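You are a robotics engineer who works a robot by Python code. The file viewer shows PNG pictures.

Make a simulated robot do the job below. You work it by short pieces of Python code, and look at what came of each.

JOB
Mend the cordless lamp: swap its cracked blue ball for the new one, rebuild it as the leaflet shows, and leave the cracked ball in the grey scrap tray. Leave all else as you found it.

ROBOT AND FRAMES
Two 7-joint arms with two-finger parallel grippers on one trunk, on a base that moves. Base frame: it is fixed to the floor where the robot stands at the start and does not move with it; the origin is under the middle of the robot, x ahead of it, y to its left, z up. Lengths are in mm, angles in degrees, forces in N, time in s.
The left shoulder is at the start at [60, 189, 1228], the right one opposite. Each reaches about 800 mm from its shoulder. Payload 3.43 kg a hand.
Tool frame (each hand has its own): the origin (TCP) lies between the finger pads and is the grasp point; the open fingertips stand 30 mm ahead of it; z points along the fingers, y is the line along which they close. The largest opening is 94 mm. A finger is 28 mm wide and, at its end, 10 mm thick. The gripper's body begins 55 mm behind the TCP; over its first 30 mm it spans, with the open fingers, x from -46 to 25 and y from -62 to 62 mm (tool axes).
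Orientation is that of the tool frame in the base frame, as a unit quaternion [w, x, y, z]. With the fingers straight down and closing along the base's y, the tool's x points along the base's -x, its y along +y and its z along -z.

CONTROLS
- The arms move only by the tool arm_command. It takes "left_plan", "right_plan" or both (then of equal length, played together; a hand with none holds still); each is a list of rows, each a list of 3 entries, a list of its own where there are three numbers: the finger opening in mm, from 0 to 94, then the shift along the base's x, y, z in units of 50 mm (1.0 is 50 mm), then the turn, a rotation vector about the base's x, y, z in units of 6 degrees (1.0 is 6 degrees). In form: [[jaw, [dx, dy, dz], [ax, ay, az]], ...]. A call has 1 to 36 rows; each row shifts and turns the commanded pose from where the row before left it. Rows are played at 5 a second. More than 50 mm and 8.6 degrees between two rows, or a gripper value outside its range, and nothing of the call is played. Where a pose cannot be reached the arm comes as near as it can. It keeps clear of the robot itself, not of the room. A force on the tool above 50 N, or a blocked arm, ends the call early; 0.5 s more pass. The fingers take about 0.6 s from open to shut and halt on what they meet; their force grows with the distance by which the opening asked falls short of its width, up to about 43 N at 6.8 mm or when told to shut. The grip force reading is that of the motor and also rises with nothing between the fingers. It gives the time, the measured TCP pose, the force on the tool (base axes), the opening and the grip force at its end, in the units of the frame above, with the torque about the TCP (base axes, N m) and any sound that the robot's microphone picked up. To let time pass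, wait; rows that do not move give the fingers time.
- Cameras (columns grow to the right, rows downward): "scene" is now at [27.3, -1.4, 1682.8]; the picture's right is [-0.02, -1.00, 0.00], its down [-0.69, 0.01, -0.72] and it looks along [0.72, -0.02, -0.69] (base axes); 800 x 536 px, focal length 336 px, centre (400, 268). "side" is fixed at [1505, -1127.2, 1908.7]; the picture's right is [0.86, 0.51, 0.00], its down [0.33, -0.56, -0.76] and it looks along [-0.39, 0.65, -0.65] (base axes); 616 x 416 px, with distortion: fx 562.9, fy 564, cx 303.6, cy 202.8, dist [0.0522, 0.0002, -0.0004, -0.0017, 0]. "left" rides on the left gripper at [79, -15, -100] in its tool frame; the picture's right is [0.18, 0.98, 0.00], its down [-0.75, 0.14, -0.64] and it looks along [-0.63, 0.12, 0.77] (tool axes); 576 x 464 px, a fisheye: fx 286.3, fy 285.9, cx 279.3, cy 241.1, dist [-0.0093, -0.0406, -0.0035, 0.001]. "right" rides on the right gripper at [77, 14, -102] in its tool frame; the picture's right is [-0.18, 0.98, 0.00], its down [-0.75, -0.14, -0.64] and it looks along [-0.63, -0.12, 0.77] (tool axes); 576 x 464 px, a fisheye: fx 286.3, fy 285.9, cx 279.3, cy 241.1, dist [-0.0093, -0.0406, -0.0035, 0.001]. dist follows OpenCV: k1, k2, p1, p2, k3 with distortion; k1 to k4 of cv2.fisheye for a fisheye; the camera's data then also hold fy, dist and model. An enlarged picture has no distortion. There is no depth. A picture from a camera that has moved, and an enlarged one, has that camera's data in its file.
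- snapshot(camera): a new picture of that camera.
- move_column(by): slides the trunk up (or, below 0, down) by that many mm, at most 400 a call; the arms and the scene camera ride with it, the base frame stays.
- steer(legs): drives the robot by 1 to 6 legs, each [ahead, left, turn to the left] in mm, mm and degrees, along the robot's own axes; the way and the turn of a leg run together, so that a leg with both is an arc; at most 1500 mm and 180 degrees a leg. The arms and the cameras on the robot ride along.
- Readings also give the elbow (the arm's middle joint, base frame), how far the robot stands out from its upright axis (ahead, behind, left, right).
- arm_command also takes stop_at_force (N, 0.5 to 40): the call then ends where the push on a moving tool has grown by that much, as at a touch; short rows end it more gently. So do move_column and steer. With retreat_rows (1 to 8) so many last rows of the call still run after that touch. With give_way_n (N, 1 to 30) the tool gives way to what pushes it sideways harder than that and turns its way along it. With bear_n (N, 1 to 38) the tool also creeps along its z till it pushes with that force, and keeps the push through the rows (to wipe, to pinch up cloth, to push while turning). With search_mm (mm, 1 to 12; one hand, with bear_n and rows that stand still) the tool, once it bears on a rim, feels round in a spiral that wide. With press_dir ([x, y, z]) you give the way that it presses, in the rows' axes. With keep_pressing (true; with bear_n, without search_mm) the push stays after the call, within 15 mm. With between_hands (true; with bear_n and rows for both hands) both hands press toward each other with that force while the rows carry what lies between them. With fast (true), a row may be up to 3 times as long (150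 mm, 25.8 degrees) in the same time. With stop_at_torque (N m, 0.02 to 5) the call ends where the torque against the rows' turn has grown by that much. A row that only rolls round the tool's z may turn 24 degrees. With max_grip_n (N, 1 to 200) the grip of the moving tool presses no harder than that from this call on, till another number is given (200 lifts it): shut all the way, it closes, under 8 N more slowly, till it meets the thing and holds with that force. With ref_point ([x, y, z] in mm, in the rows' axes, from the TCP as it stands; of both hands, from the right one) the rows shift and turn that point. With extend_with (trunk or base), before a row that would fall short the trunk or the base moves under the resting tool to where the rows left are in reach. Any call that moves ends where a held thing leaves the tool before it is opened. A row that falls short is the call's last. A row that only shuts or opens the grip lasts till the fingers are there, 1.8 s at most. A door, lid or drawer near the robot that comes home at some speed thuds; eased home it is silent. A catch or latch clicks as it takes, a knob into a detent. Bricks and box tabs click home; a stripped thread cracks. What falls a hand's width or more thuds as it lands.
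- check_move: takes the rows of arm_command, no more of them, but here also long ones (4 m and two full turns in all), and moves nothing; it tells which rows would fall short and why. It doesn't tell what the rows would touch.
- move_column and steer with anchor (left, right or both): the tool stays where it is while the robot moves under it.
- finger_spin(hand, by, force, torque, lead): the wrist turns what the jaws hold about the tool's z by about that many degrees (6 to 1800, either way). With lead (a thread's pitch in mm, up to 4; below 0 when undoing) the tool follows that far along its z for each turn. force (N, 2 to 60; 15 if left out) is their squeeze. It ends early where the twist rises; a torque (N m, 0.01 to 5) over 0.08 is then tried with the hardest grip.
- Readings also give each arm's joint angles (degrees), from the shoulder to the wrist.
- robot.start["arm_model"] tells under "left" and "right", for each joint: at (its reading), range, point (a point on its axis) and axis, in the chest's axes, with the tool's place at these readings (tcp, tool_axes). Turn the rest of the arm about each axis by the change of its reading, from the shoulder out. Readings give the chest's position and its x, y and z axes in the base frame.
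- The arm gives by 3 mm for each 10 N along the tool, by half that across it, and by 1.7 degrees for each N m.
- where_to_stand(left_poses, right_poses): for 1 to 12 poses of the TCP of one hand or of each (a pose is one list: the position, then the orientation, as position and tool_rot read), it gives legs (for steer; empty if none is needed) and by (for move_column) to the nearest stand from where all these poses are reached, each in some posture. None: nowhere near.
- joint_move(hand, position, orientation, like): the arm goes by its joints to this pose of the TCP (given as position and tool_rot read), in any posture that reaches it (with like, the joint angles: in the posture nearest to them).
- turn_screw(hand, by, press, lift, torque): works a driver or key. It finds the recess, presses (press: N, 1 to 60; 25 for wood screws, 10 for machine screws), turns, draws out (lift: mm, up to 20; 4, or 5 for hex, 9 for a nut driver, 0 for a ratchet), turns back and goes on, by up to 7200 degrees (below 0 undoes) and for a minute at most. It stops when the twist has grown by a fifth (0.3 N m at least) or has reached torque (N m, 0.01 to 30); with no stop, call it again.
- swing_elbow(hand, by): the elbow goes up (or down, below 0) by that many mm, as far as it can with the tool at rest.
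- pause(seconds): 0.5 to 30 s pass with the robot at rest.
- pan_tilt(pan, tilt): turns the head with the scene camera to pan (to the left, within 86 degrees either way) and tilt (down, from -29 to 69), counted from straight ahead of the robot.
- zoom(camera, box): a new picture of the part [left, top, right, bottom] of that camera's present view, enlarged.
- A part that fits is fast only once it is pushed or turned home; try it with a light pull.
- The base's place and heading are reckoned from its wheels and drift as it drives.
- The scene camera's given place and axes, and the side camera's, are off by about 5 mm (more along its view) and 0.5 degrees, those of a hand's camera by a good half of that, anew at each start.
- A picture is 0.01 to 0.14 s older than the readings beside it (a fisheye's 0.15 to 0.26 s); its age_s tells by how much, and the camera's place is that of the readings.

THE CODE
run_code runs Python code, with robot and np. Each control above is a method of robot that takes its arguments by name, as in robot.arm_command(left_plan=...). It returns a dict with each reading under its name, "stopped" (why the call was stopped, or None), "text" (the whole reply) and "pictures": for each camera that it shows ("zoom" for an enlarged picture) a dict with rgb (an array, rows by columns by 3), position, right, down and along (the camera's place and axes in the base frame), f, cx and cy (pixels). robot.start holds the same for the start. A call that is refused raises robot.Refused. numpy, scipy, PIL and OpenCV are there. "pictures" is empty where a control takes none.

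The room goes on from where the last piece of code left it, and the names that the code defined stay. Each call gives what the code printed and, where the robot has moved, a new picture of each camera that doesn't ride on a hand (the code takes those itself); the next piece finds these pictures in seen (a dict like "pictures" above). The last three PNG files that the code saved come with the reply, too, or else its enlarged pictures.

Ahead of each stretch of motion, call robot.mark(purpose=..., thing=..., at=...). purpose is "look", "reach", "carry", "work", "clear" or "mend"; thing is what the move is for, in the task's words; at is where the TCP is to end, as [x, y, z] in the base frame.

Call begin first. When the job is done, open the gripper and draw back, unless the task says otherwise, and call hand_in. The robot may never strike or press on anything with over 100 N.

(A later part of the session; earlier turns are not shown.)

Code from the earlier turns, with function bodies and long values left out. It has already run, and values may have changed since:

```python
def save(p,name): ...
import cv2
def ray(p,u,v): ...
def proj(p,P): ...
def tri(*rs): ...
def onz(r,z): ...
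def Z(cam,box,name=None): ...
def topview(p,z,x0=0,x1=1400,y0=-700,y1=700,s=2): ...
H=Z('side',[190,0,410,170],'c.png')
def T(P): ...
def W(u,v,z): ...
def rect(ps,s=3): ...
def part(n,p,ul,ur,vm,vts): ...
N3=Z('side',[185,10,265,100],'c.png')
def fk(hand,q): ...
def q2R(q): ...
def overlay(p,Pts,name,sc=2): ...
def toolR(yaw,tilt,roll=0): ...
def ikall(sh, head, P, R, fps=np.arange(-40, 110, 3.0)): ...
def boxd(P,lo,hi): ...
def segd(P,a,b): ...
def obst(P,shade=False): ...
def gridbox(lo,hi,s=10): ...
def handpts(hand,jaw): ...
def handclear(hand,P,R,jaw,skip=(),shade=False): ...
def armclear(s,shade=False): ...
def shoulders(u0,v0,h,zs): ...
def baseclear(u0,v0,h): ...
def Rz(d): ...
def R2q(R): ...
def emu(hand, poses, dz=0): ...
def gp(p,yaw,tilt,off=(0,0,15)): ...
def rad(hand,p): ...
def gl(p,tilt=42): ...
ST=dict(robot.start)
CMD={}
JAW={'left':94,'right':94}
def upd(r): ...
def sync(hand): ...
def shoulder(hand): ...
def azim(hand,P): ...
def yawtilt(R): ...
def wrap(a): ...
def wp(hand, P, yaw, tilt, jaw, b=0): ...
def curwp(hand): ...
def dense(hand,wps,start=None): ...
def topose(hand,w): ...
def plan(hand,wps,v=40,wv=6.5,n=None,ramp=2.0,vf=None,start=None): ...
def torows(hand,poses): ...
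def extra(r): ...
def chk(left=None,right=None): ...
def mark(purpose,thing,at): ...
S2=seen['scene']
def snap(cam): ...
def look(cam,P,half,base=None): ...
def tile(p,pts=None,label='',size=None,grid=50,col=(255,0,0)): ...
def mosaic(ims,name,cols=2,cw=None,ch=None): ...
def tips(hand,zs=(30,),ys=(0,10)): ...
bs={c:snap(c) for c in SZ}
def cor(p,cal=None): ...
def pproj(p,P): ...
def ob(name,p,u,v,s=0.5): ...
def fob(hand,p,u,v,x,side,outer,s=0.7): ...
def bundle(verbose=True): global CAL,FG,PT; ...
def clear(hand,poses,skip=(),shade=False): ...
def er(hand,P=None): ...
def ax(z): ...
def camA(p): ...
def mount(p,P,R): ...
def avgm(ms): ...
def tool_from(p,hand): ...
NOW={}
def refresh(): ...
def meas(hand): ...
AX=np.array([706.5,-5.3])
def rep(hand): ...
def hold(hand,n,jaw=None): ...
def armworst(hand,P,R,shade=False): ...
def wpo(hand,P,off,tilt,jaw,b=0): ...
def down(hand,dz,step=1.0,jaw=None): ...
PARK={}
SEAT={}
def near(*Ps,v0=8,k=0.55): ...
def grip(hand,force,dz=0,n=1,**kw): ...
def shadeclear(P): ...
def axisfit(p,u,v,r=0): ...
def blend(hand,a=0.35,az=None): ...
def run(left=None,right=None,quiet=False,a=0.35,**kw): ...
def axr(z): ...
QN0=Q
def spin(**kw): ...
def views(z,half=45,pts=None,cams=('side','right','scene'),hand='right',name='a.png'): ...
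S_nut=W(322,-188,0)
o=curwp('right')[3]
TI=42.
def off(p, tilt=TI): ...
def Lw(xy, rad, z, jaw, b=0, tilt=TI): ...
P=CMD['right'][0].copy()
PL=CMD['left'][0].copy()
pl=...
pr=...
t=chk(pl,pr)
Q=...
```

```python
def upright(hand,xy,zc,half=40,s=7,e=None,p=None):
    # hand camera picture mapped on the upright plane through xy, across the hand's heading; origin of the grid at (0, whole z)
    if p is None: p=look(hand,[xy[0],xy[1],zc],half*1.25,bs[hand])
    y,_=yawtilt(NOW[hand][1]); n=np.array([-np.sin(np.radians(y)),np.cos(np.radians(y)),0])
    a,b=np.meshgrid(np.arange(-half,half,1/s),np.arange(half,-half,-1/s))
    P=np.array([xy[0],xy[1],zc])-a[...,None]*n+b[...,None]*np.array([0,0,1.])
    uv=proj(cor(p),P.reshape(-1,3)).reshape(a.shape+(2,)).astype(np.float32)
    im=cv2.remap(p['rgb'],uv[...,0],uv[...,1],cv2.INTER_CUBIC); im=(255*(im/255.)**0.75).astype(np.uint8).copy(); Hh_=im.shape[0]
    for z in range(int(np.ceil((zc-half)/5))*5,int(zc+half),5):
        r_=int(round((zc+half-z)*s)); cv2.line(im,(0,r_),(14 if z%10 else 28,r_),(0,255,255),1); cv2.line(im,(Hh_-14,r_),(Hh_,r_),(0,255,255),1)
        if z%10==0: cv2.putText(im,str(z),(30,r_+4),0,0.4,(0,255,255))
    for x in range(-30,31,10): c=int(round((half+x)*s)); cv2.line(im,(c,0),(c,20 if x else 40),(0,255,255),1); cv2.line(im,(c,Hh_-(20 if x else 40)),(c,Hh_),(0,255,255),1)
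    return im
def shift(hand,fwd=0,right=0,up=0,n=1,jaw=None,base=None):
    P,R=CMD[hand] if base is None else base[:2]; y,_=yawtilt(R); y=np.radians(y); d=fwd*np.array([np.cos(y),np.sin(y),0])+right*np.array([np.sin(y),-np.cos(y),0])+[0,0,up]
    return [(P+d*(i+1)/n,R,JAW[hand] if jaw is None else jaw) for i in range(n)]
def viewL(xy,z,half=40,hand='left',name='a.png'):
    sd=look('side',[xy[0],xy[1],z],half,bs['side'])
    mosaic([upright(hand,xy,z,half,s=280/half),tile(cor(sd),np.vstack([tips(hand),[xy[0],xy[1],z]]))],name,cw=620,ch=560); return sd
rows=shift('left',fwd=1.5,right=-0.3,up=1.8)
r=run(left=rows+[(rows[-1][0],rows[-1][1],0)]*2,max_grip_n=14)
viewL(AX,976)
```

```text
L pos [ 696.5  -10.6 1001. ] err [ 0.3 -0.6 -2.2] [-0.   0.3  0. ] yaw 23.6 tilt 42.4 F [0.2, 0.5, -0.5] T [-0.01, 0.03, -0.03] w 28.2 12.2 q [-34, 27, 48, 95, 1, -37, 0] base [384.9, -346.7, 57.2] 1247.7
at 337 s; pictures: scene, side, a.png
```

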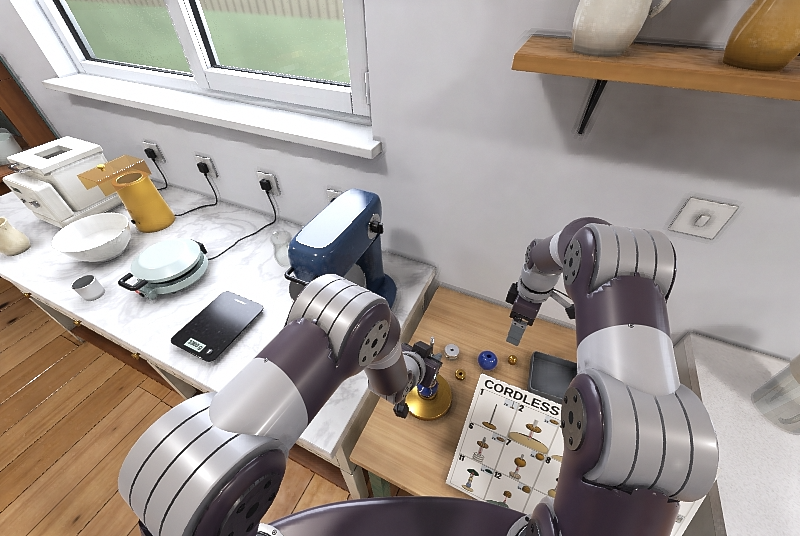

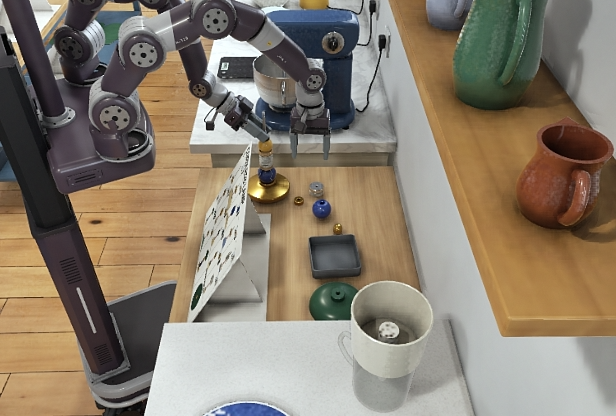

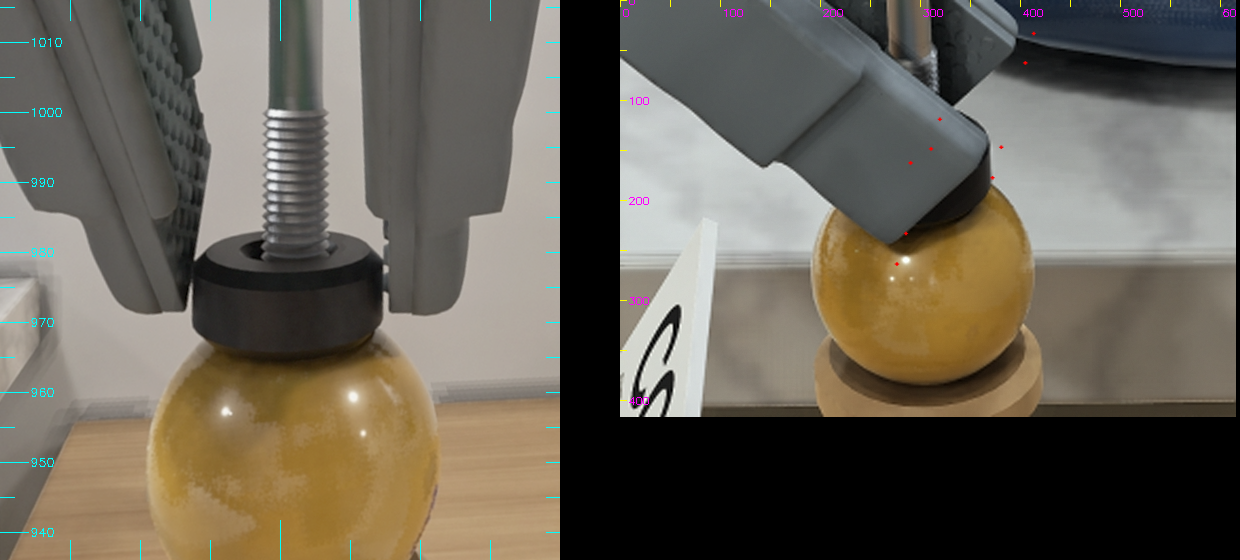

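```python
S2['cam']='scene'; N3['cam']='side'; H['cam']='side'
print('nose handle',T(tri(ray(cor(S2),283,266),ray(cor(N3),427,95))[0]),T(tri(ray(cor(S2),304,278),ray(cor(N3),428,135))[0]))
print('mixer base front',[T(onz(ray(cor(S2),u,v),880)).tolist() for u,v in[(345,351),(325,350),(370,330)]])
bs['scene']['cam']='scene'
print('bowl front',T(onz(ray(cor(H),191,150),1030)),T(onz(ray(cor(H),198,285),880)))
AXL=np.array([707.3,-7.2])
SL={'ring':W(105,232,0),'amber':W(48,192,0),'disc6':W(92,132,0),'ribbed':W(118,62,0)}
def carryL(name,zseat_tcp,zlift,ztouch,rad,first=None):
    P=CMD['left'][0].copy(); S=SL[name]; e=Lw(S,rad,ztouch+6,0)
    top=Lw(AXL,rad,zlift,0,18); ws=([first] if first is not None else [])+[top,wp('left',W(120,-25,zlift-12),None,TI,0,70),Lw(S,rad+(22 if name=='ring' else 8),ztouch+85,0,60),e]
    return plan('left',ws,v=38,vf=lambda p:min(near(P,v0=7,k=0.25)(p),near(e[:3],k=0.4)(p)))
def rad_now(): return float((AXL-CMD['left'][0][:2])@er('left')[:2])
rr=rad_now(); print(rr); SEAT['ring']=(CMD['left'][0].copy(),rr)
pl=carryL('ring',1001,1128,892,rr,first=Lw(AXL,rr,CMD['left'][0][2]+5,0,0.1))
print(len(pl),chk(pl),clear('left',pl))
```

```text
nose handle [ 187.6  225.1 1155.1] [ 187.4  171.8 1146.3]
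mixer base front [[200.4, 113.6, 880.0], [181.1, 164.8, 880.0], [288.7, 83.7, 880.0]]
bowl front [ 180.8  251.4 1030. ] [184.6 151.7 880. ]
11.302565867550662
23 every row is in reach [(-2.9, 'rod'), (-2.2, 'rod'), (-2.2, 'rod'), (-2.2, 'rod'), (-2.2, 'rod'), (-2.2, 'rod'), (9.3, 'rod'), (32.3, 'rod'), (52.5, 'rod'), (80.0, 'rod'), (92.8, 'mixer'), (76.0, 'mixer'), (47.1, 'mixer'), (32.3, 'mixer'), (29.0, 'mixer'), (34.7, 'mixer'), (40.4, 'mixer'), (42.8, 'mixer'), (40.6, 'mixer'), (36.1, 'counter'), (21.1, 'counter'), (11.7, 'counter'), (8.5, 'counter')]
at 337 s; pictures: scene, side
```

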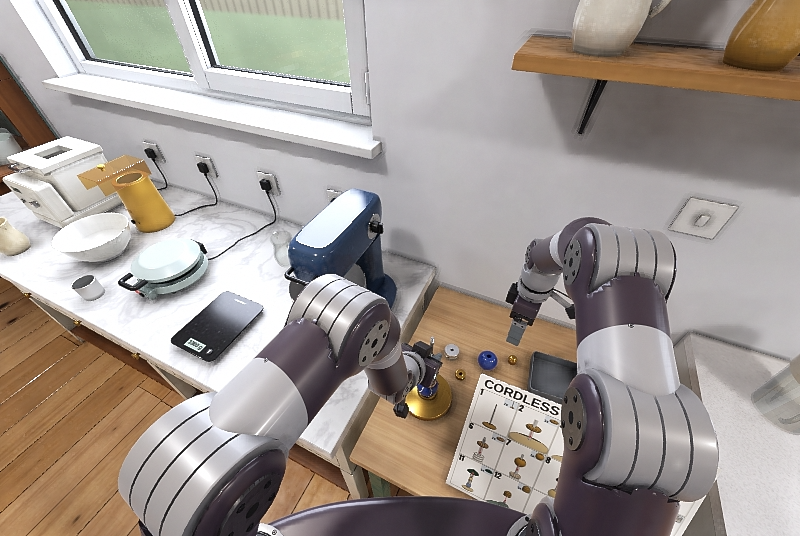

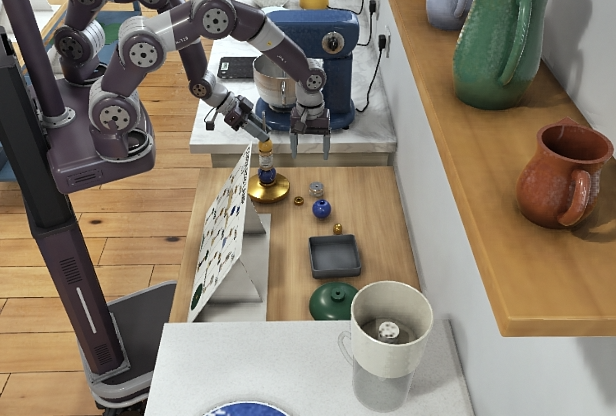

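```python
mark('carry','black ring',Lw(SL['ring'],rr,892,0)[:3])
r=run(left=pl)
r=run(left=down('left',12,1.0),stop_at_force=2.5)
viewL(SL['ring'],870)
```

```text
L pos [418.2 217.1 896.3] err [ 1.5  0.5 -1.7] [-0.2  0.3  0.2] yaw 69.8 tilt 42.3 F [-0.2, -0.5, 0.2] T [0.01, 0.02, -0.01] w 28.2 12.3 q [12, 42, 57, 82, 1, -49, 0] base [384.9, -346.6, 57.2] 1248.3
  >> ['stopped in row 5 (left hand): the force on the tool changed by as much as was asked; the commanded pose now li']
L pos [417.3 216.4 892.4] err [ 0.  -0.4  7. ] [-0.2  0.3  0.1] yaw 69.8 tilt 42.4 F [-0.3, 0.6, -0.2] T [0.0, 0.0, 0.02] w 27.8 11.5 q [12, 43, 57, 81, 1, -49, 0] base [384.9, -346.6, 57.2] 1248.3
at 344 s; pictures: scene, side, a.png
```

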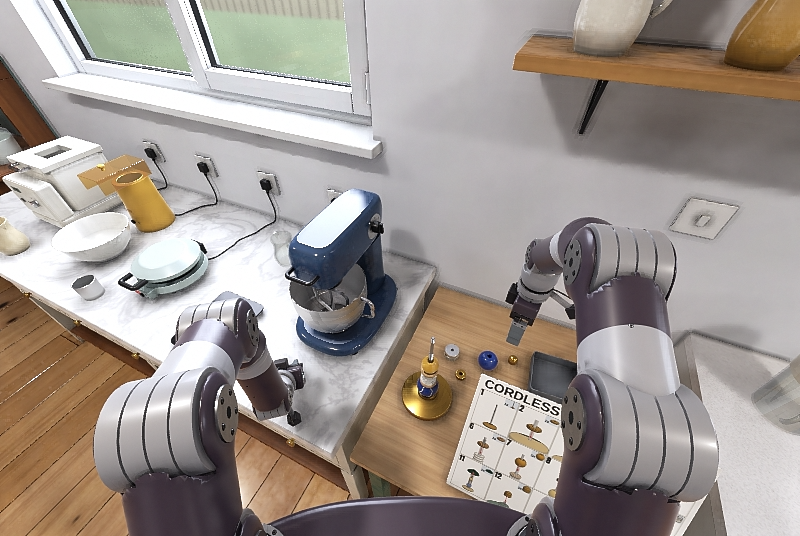

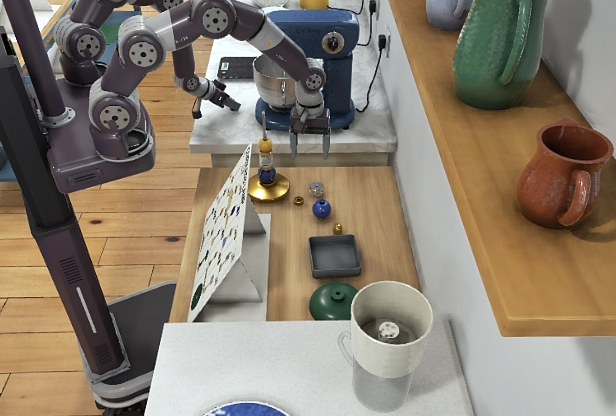

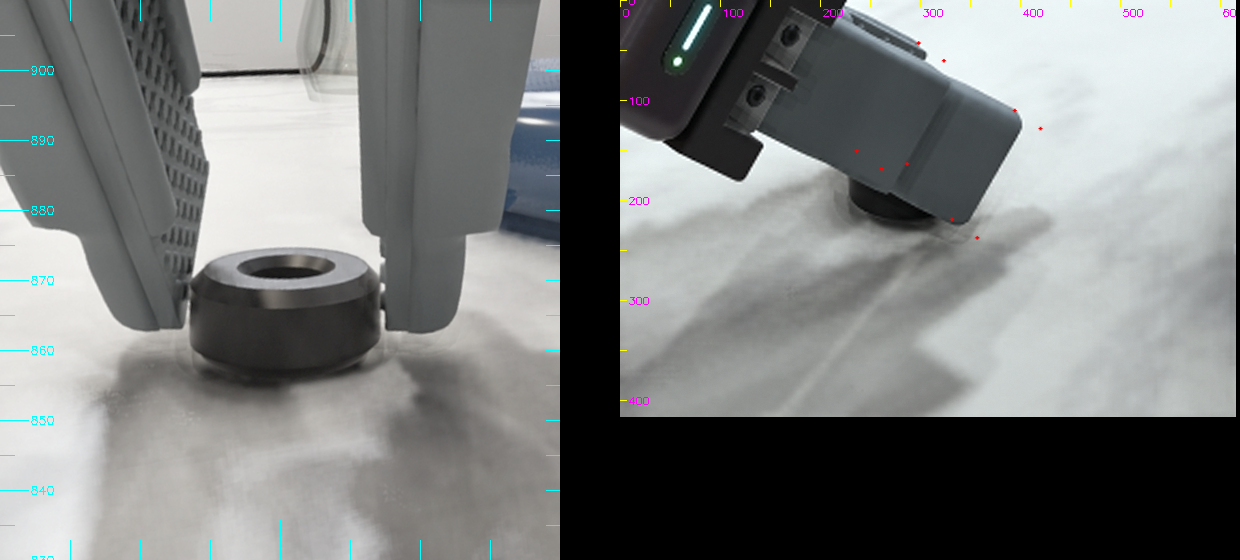

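```python
def release(hand,name,jaw,thing,dz=0.5):
    PARK[name]=(CMD[hand][0]-[0,0,dz],CMD[hand][1].copy())
    mark('clear',thing,CMD[hand][0]+[0,0,60])
    return run(**{hand:down(hand,dz)+down(hand,dz,jaw=jaw)*2},quiet=True)
def toLamp(z,rad,jaw,thing,lift=62):
    P=CMD['left'][0].copy(); e=Lw(AXL,rad,z,jaw); zc=max(z+12,P[2]+lift)
    ws=[wp('left',P+[0,0,lift]-er('left',P)*12,None,TI,JAW['left'],40),wp('left',W(120,-35,(zc+z+25)/2+12),None,TI,jaw,50),Lw(AXL,rad+48,z+10,jaw,30),e]
    pl=plan('left',ws,v=38,vf=near(P,e[:3],v0=8,k=0.5)); t=chk(pl); cs=clear('left',pl); print(len(pl),t,[c[0] for c in cs])
    if 'every row' not in t: return None
    mark('reach',thing,e[:3]); return run(left=pl)
release('left','ring',42,'black ring')
r=toLamp(969.8,14.5,58,'amber ball')
viewL(AXL,948)
```

```text
17 every row is in reach [5.9, 16.1, 22.5, 24.6, 21.9, 18.0, 22.5, 31.2, 36.3, 63.5, 73.8, 52.6, 37.2, 25.5, 21.3, 21.2, 21.2]
L pos [693.3 -12.3 970.6] err [-0.6  0.5  0.8] [-0.  -0.   0.3] yaw 23.3 tilt 42.0 F [-0.3, -0.9, -0.4] T [0.01, 0.0, -0.01] w 57.6 0.0 q [-34, 30, 52, 89, 0, -40, 0] base [384.9, -346.6, 57.2] 1247.6
at 349 s; pictures: scene, side, a.png
```

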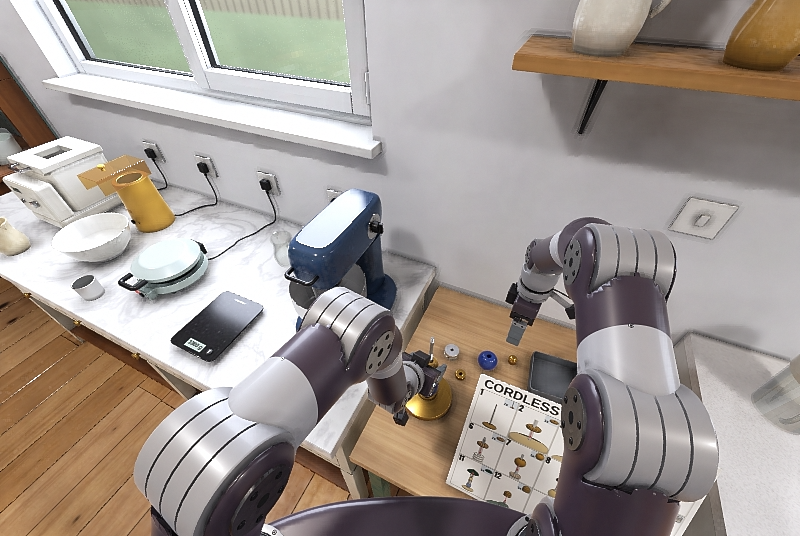

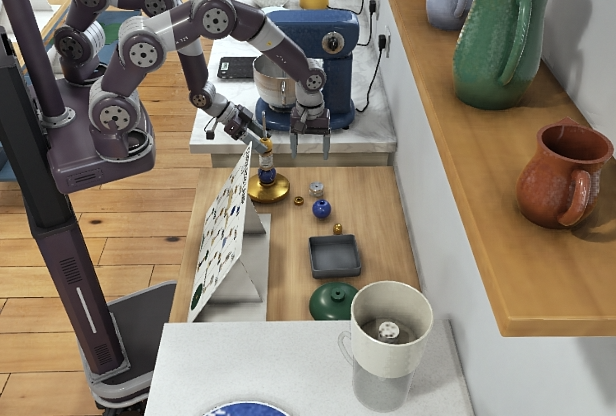

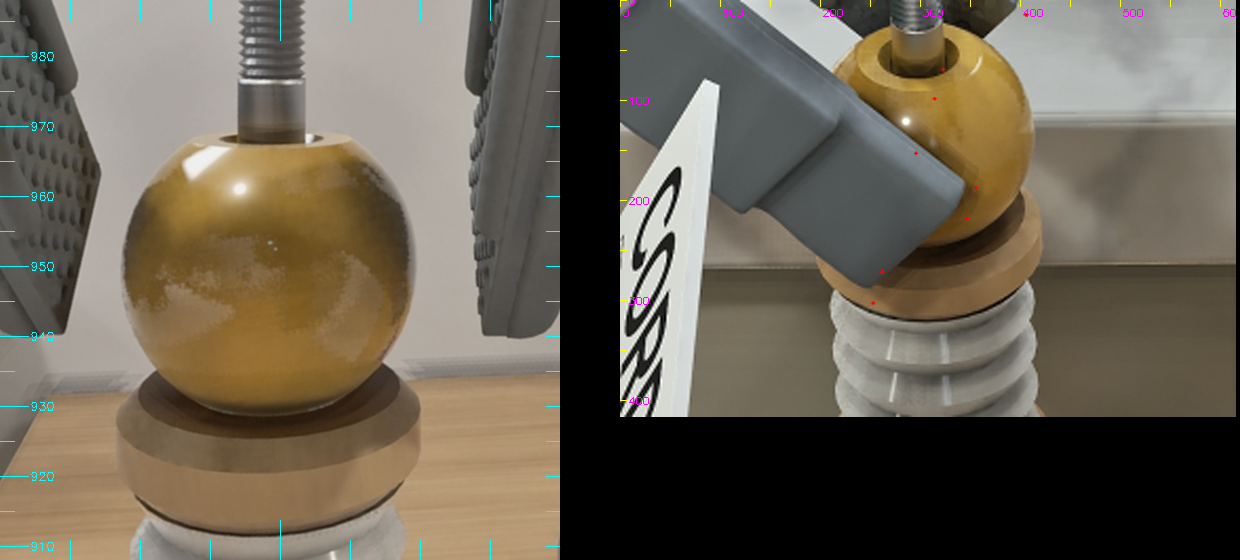

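```python
def takeoff(name,thing,zbot,force=14,adj=None,slow=3):
    rows=shift('left',**adj) if adj else []; P,R=(rows[-1][:2] if rows else CMD['left'])
    r=run(left=rows+[(P,R,0)]*2,max_grip_n=force)
    P=CMD['left'][0].copy(); rr=rad_now(); SEAT[name]=(P.copy(),rr,NOW['left'][0].copy(),ST['left_grip_width'])
    im0=upright('left',AXL,zbot+15,30,8)
    h_=P[2]-zbot; zl=1063+h_+33; zt=860.5+h_; S=SL[name]; e=Lw(S,rr,zt+5,0)
    ws=[wp('left',[P[0],P[1],zl],None,TI,0,18),wp('left',W(120,-25,zl-14),None,TI,0,70),Lw(S,rr+4,zt+80,0,55),e]
    pl=plan('left',ws,v=38,vf=lambda p:min(near(P,v0=8,k=0.25)(p),22 if (p[2]<zl-20 and np.linalg.norm(p[:2]-P[:2])<5) else 99,near(e[:3],k=0.4)(p)))
    t=chk(pl); print(len(pl),t,min(c for c in clear('left',pl,skip=('rod','counter'))))
    if 'every row' not in t or ST['left_grip_width']<15: return
    mark('carry',thing,e[:3]-[0,0,5])
    r=run(left=pl)
    if r['stopped']: return
    r=run(left=down('left',11,1.0),stop_at_force=2.5)
    mosaic([im0,upright('left',S,875,30,8)],'a.png',cw=490,ch=480)
takeoff('amber','amber ball',931)
```

```text
L pos [693.3 -12.3 969.5] err [-0.5  0.4 -0.6] [-0.2  0.4  0.2] yaw 23.3 tilt 42.5 F [-0.5, -1.1, 0.3] T [-0.04, -0.04, -0.04] w 42.6 12.1 q [-34, 30, 52, 89, 0, -39, 0] base [384.9, -346.6, 57.2] 1247.6
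24 every row is in reach (56.1, 'mixer')
L pos [388.9 150.3 904.3] err [ 0.4  1.1 -0.1] [ 0.1 -0.1 -0.2] yaw 69.9 tilt 41.9 F [0.2, 0.3, -1.1] T [-0.04, 0.01, -0.01] w 42.6 12.3 q [13, 32, 70, 89, 0, -59, 0] base [384.9, -346.6, 57.2] 1248.9
  >> ['stopped in row 9 (left hand): the force on the tool changed by as much as was asked; the commanded pose now li']
L pos [388.3 151.3 898.6] err [-0.3  1.7  5.3] [ 0.1 -0.1 -0. ] yaw 70.0 tilt 41.8 F [0.0, 0.4, -1.2] T [-0.03, -0.02, 0.01] w 42.6 12.0 q [13, 34, 70, 87, 0, -60, 0] base [384.9, -346.6, 57.2] 1248.9
at 359 s; pictures: scene, side, a.png
```

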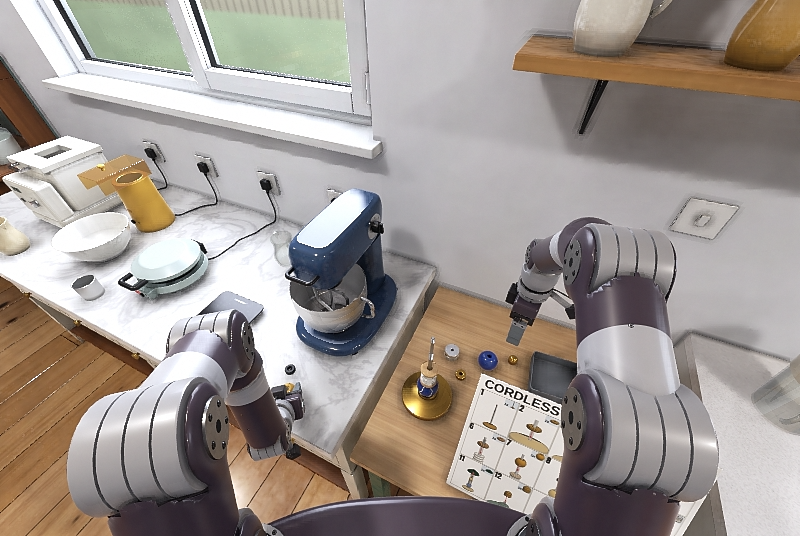

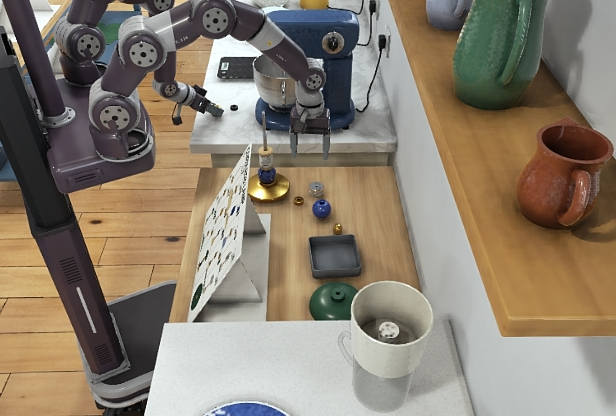

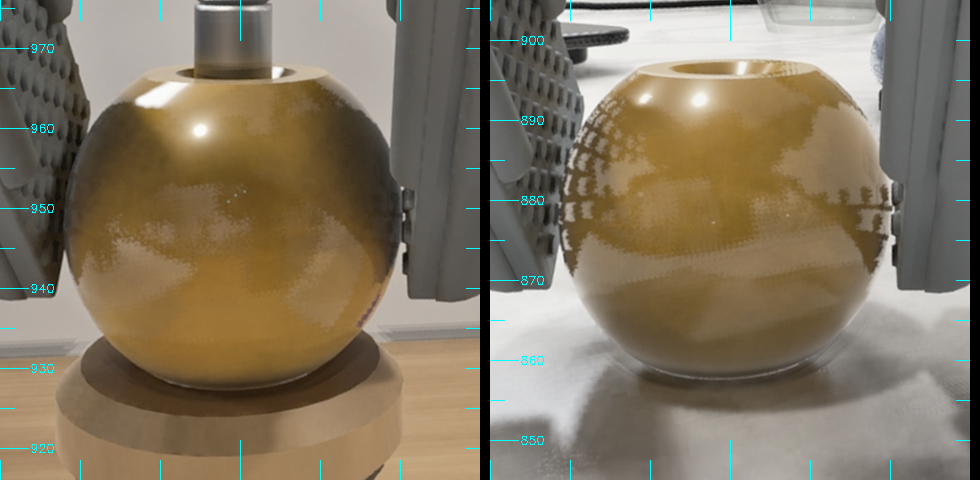

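```python
release('left','amber',58,'amber ball')
r=toLamp(951.2,11.5,60,'upper wood disc',lift=66)
viewL(AXL,920)
```

```text
16 every row is in reach [11.8, 22.3, 41.1, 67.7, 65.1, 60.6, 63.8, 53.6, 65.9, 76.7, 52.5, 36.3, 25.8, 22.2, 22.2, 19.7]
L pos [694.3 -13.4 951.1] err [-2.4 -1.7 -0.1] [-0.2  0.3 -0.1] yaw 23.0 tilt 42.3 F [0.1, -0.1, 0.3] T [0.01, 0.01, 0.0] w 59.1 0.1 q [-34, 32, 56, 84, 0, -40, 0] base [384.9, -346.6, 57.2] 1248.7
at 364 s; pictures: scene, side, a.png
```

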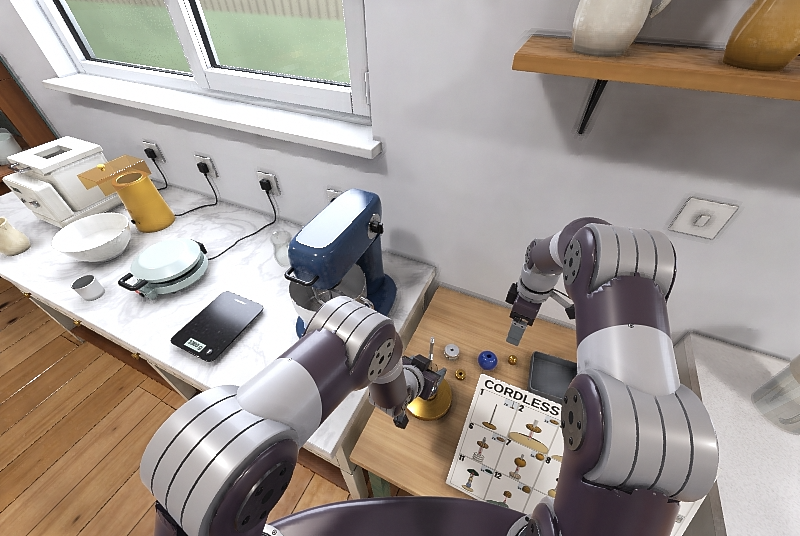

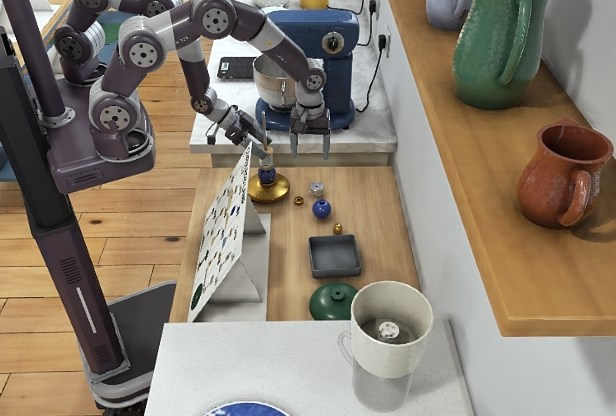

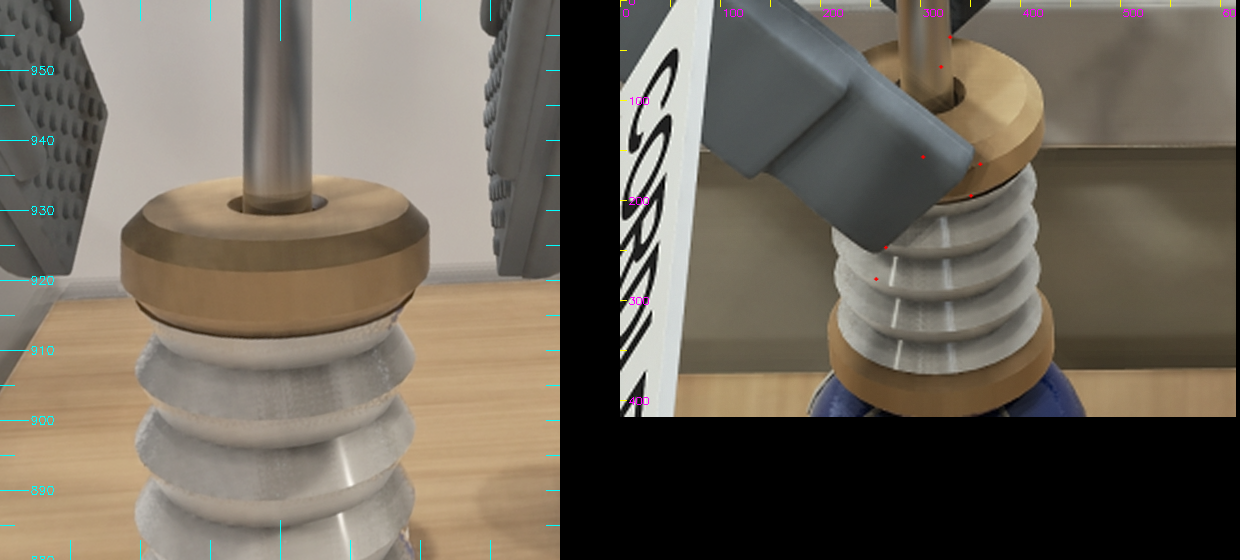

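```python
takeoff('disc6','upper wood disc',917.5,force=16,adj=dict(fwd=2.5,right=-0.6,up=-0.6))
```

```text
L pos [697.8 -10.3 950.6] err [-0.2  0.5 -0. ] [ 0.2 -0.  -0.1] yaw 23.0 tilt 42.0 F [-1.0, 1.3, 0.7] T [-0.03, -0.04, -0.03] w 44.3 13.2 q [-34, 32, 56, 83, 0, -40, 0] base [384.9, -346.6, 57.2] 1248.7
24 every row is in reach (39.6, 'mixer')
L pos [458.5 125.9 899. ] err [ 1.  -1.   0.4] [ 0.2 -0.1 -0.2] yaw 58.9 tilt 41.8 F [-0.3, -1.0, 0.0] T [0.02, 0.01, -0.01] w 44.3 12.4 q [1, 32, 72, 84, 0, -57, 0] base [384.9, -346.6, 57.2] 1247.5
  >> ['stopped in row 11 (left hand): the force on the tool changed by as much as was asked; the commanded pose now l']
L pos [460.5 125.9 890.2] err [ 2.7 -0.7  2.5] [ 0.2  0.1 -0. ] yaw 59.0 tilt 41.8 F [0.4, 0.5, -0.3] T [-0.02, 0.0, -0.03] w 44.2 13.1 q [1, 34, 72, 83, 1, -57, 0] base [384.9, -346.6, 57.2] 1247.5
at 375 s; pictures: scene, side, a.png
```

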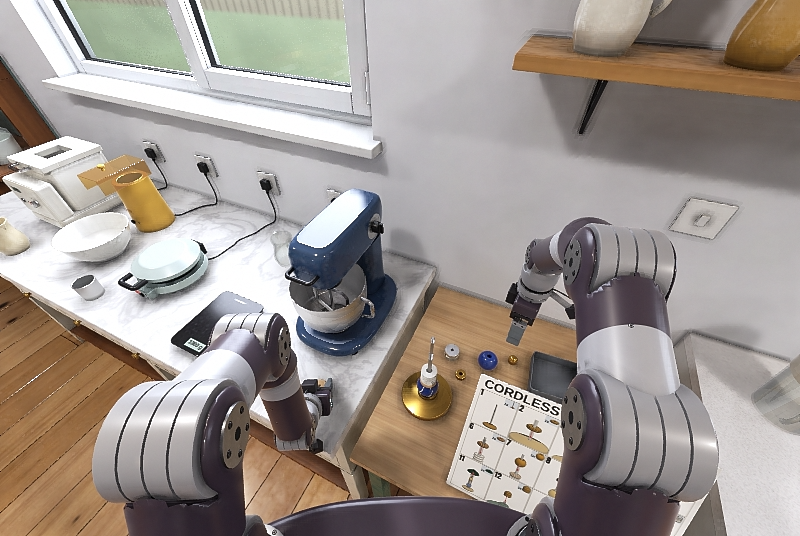

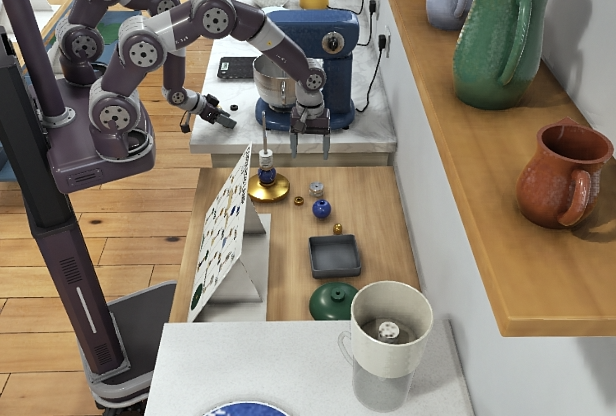

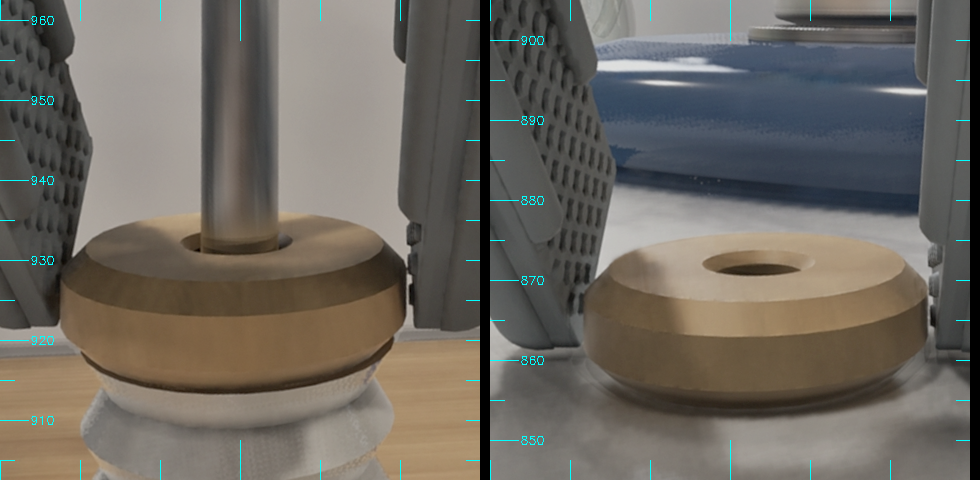

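```python
release('left','disc6',58,'upper wood disc',dz=0.2)
r=toLamp(914,14.0,56,'white ribbed piece',lift=62)
viewL(AXL,897)
```

```text
14 every row is in reach [4.1, 14.7, 33.5, 42.4, 51.0, 45.2, 64.5, 65.1, 53.3, 37.4, 25.2, 20.3, 20.2, 20.2]
L pos [694.8 -11.2 912.7] err [ 0.3  1.5 -1.3] [-0.3  0.3  0.3] yaw 23.4 tilt 42.4 F [-0.7, 0.0, -0.8] T [0.04, -0.01, 0.0] w 56.4 0.0 q [-34, 38, 60, 75, 0, -41, 0] base [384.9, -346.6, 57.2] 1248.1
at 381 s; pictures: scene, side, a.png
```

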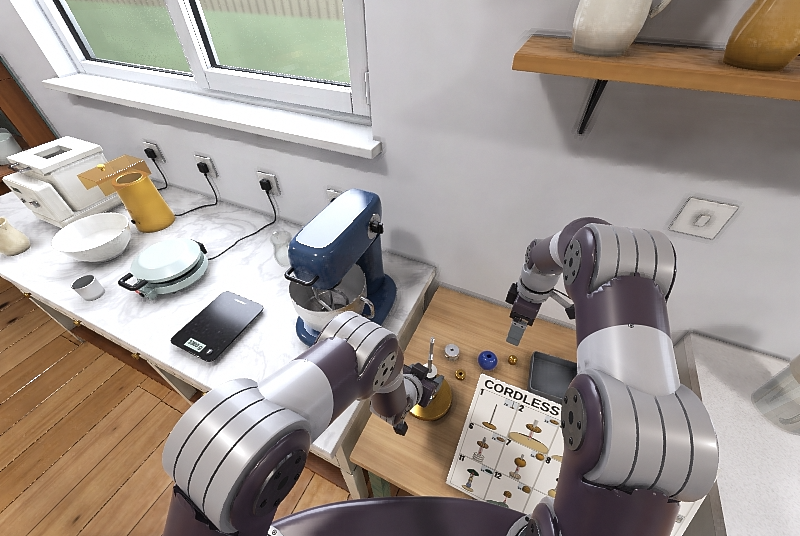

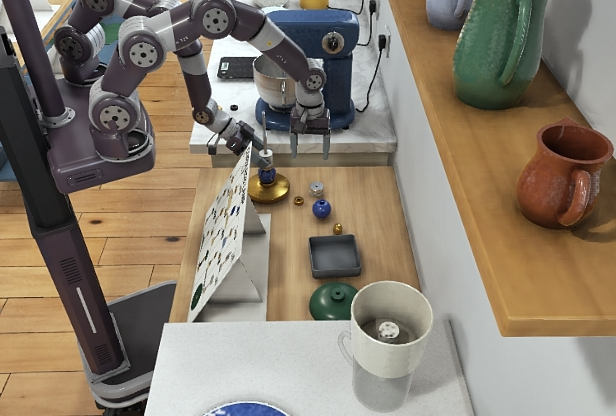

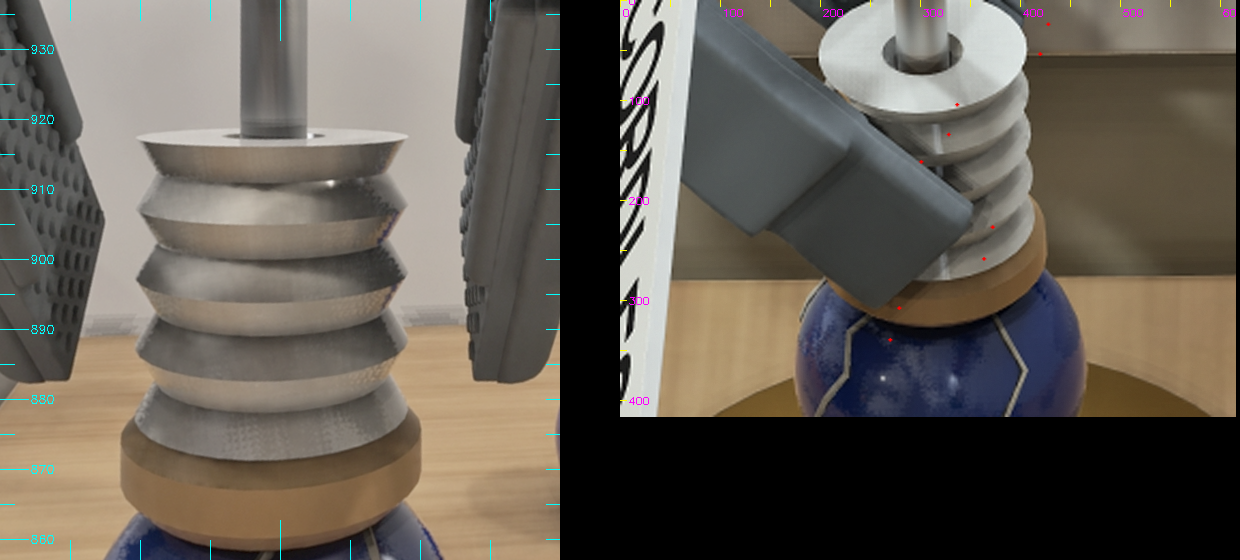

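```python
takeoff('ribbed','white ribbed piece',878.5,force=14,adj=dict(fwd=2.0,right=0.2,up=0))
```

```text
L pos [696.5 -11.1 914.6] err [0.  0.4 1.1] [-0.3 -0.   0.2] yaw 23.5 tilt 42.2 F [0.2, -0.8, -0.1] T [0.02, 0.01, 0.02] w 39.5 12.4 q [-34, 38, 60, 75, 0, -41, 0] base [384.9, -346.6, 57.2] 1248.1
24 every row is in reach (36.3, 'mixer')
L pos [513.1  81.  901.1] err [-0.9 -0.3  0.2] [ 0.1  0.2 -0.1] yaw 47.9 tilt 42.1 F [0.4, 0.7, -0.5] T [0.0, 0.03, 0.0] w 39.5 12.5 q [-10, 29, 76, 83, 0, -56, 0] base [384.9, -346.6, 57.2] 1248.1
  >> ['stopped in row 9 (left hand): the force on the tool changed by as much as was asked; the commanded pose now li']
L pos [513.   80.6 893.9] err [-0.7 -0.6  3.9] [ 0.1  0.2 -0.1] yaw 47.9 tilt 42.1 F [-0.7, 0.3, -0.6] T [-0.03, -0.02, 0.03] w 39.5 12.4 q [-10, 31, 76, 81, 0, -56, 0] base [384.9, -346.6, 57.2] 1248.9
at 390 s; pictures: scene, side, a.png
```

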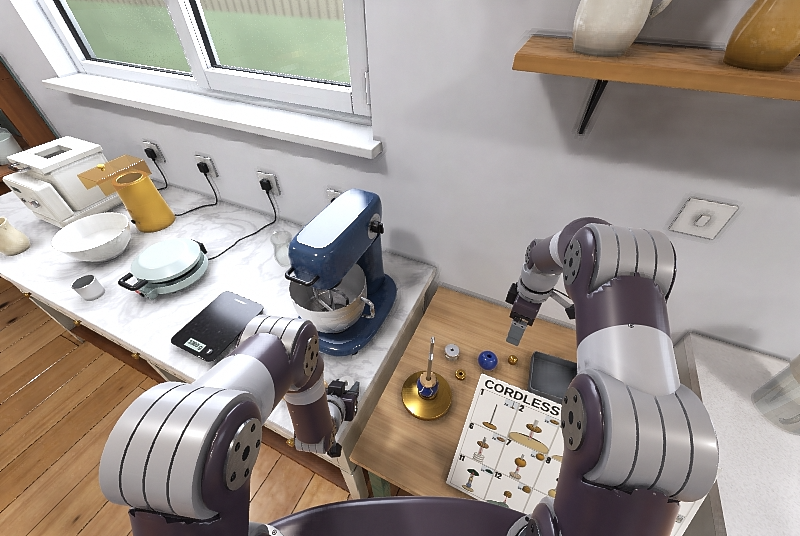

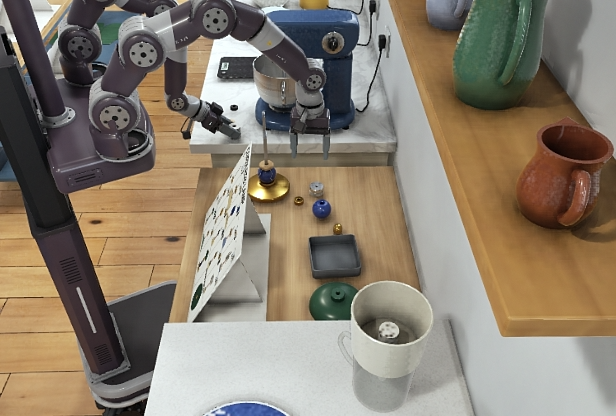

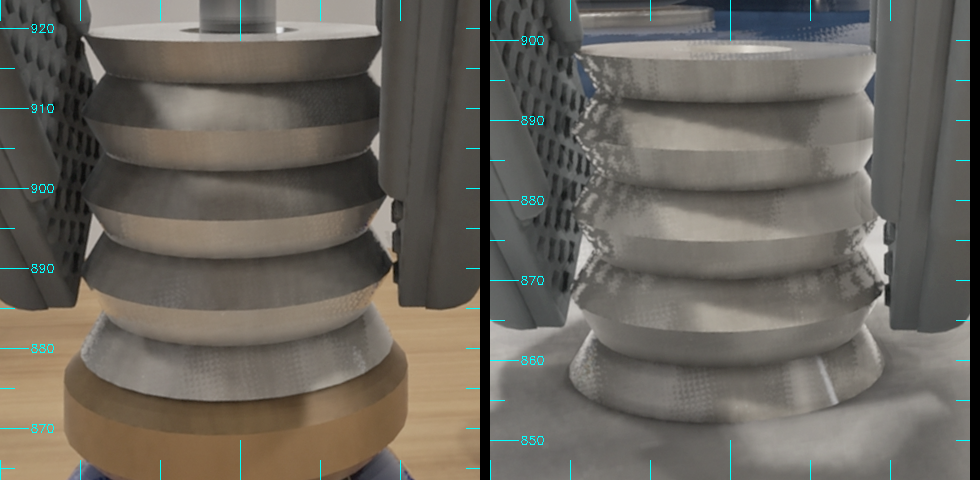

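```python
release('left','ribbed',56,'white ribbed piece',dz=0.4)
r=toLamp(895.5,10.0,60,'lower wood disc',lift=66)
viewL(AXL,865)
```

```text
13 every row is in reach [7.2, 17.0, 34.0, 42.1, 52.7, 61.8, 59.2, 45.8, 33.4, 24.0, 22.2, 21.3, 18.2]
L pos [698.8 -11.4 895.6] err [ 0.7 -0.3  0.1] [-0.2 -0.3  0.2] yaw 23.3 tilt 41.8 F [0.9, 0.4, -0.2] T [0.02, -0.01, 0.02] w 60.4 0.1 q [-34, 41, 63, 69, 0, -41, 0] base [384.9, -346.7, 57.2] 1247.3
at 394 s; pictures: scene, side, a.png
```

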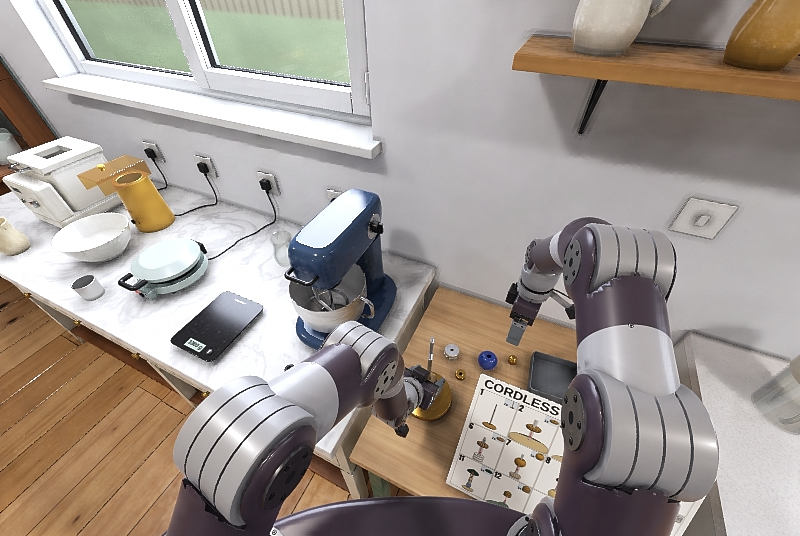

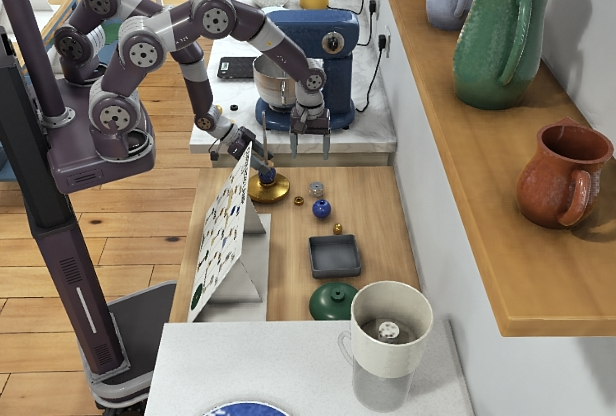

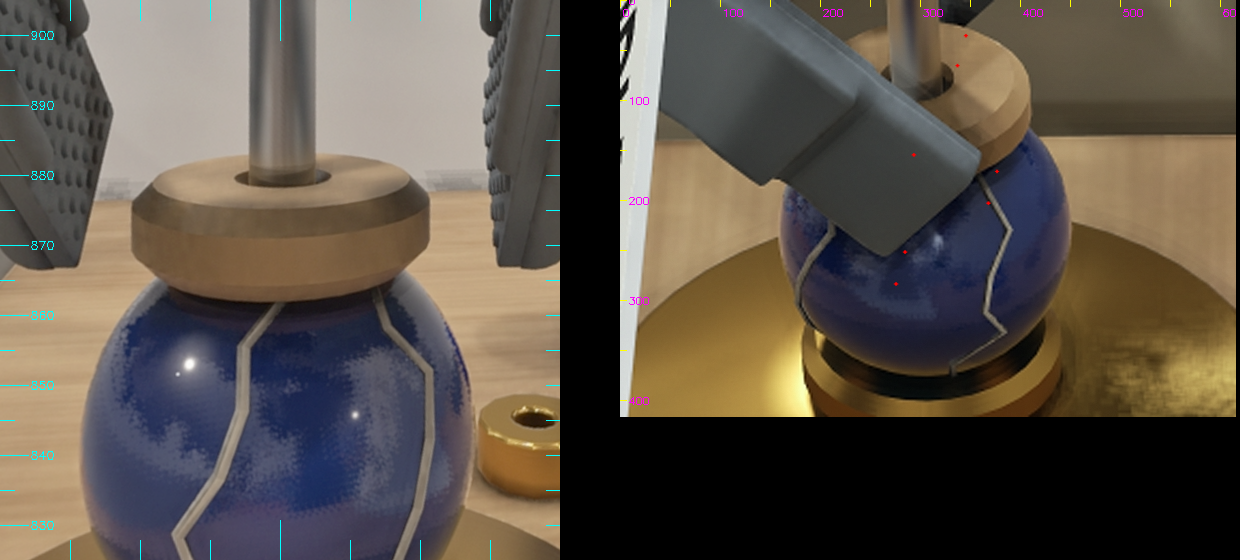

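```python
rows=shift('left',fwd=0,right=-0.6); r=run(left=rows+[(rows[-1][0],rows[-1][1],0)]*2,max_grip_n=16)
P=CMD['left'][0].copy(); SEAT['disc4']=(P.copy(),rad_now(),NOW['left'][0].copy(),ST['left_grip_width']); im0=upright('left',AXL,875,30,8)
zl=1063+27+30; WAITL=W(75,130,1085)
pl=plan('left',[wp('left',[P[0],P[1],zl],None,TI,0,18),wp('left',W(140,-40,zl-4),None,TI,0,60),wp('left',WAITL,None,TI,0)],v=38,vf=lambda p:min(near(P,v0=8,k=0.25)(p),22 if (p[2]<zl-20 and np.linalg.norm(p[:2]-P[:2])<5) else 99))
t=chk(pl); print(len(pl),t,min(clear('left',pl,skip=('rod',))))
if 'every row' in t:
    mark('carry','lower wood disc',WAITL); r=run(left=pl)
    Pl,Rl=NOW['left']; c=Pl+Rl@np.array([11,0,26.])
    Q={'s':look('scene',ax(940),170,bs['scene']),'d':look('side',ax(940),170,bs['side'])}
    mosaic([im0,upright('left',c,c[2],30,8),tile(cor(Q['s']),[[*AXL,z] for z in(842,1063)]),tile(cor(Q['d']),[[*AXL,z] for z in(842,1063)])],'a.png')
```

```text
L pos [698.7 -10.6 895.3] err [ 0.5  0.1 -0.2] [-0.2 -0.1  0.2] yaw 23.4 tilt 42.0 F [0.8, 0.2, -0.5] T [0.02, 0.03, 0.03] w 44.3 13.3 q [-34, 40, 63, 69, 0, -41, 0] base [384.9, -346.6, 57.2] 1247.3
21 every row is in reach (38.8, 'mixer')
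L pos [ 449.2  125.8 1086.6] err [-0.1  1.   1.6] [ 0.2  0.1 -0.1] yaw 59.8 tilt 41.9 F [0.6, -0.8, -0.3] T [0.0, -0.01, 0.03] w 43.9 13.0 q [3, -11, 62, 114, 0, -33, 0] base [384.9, -346.6, 57.2] 1248.5
at 402 s; pictures: scene, side, a.png
```

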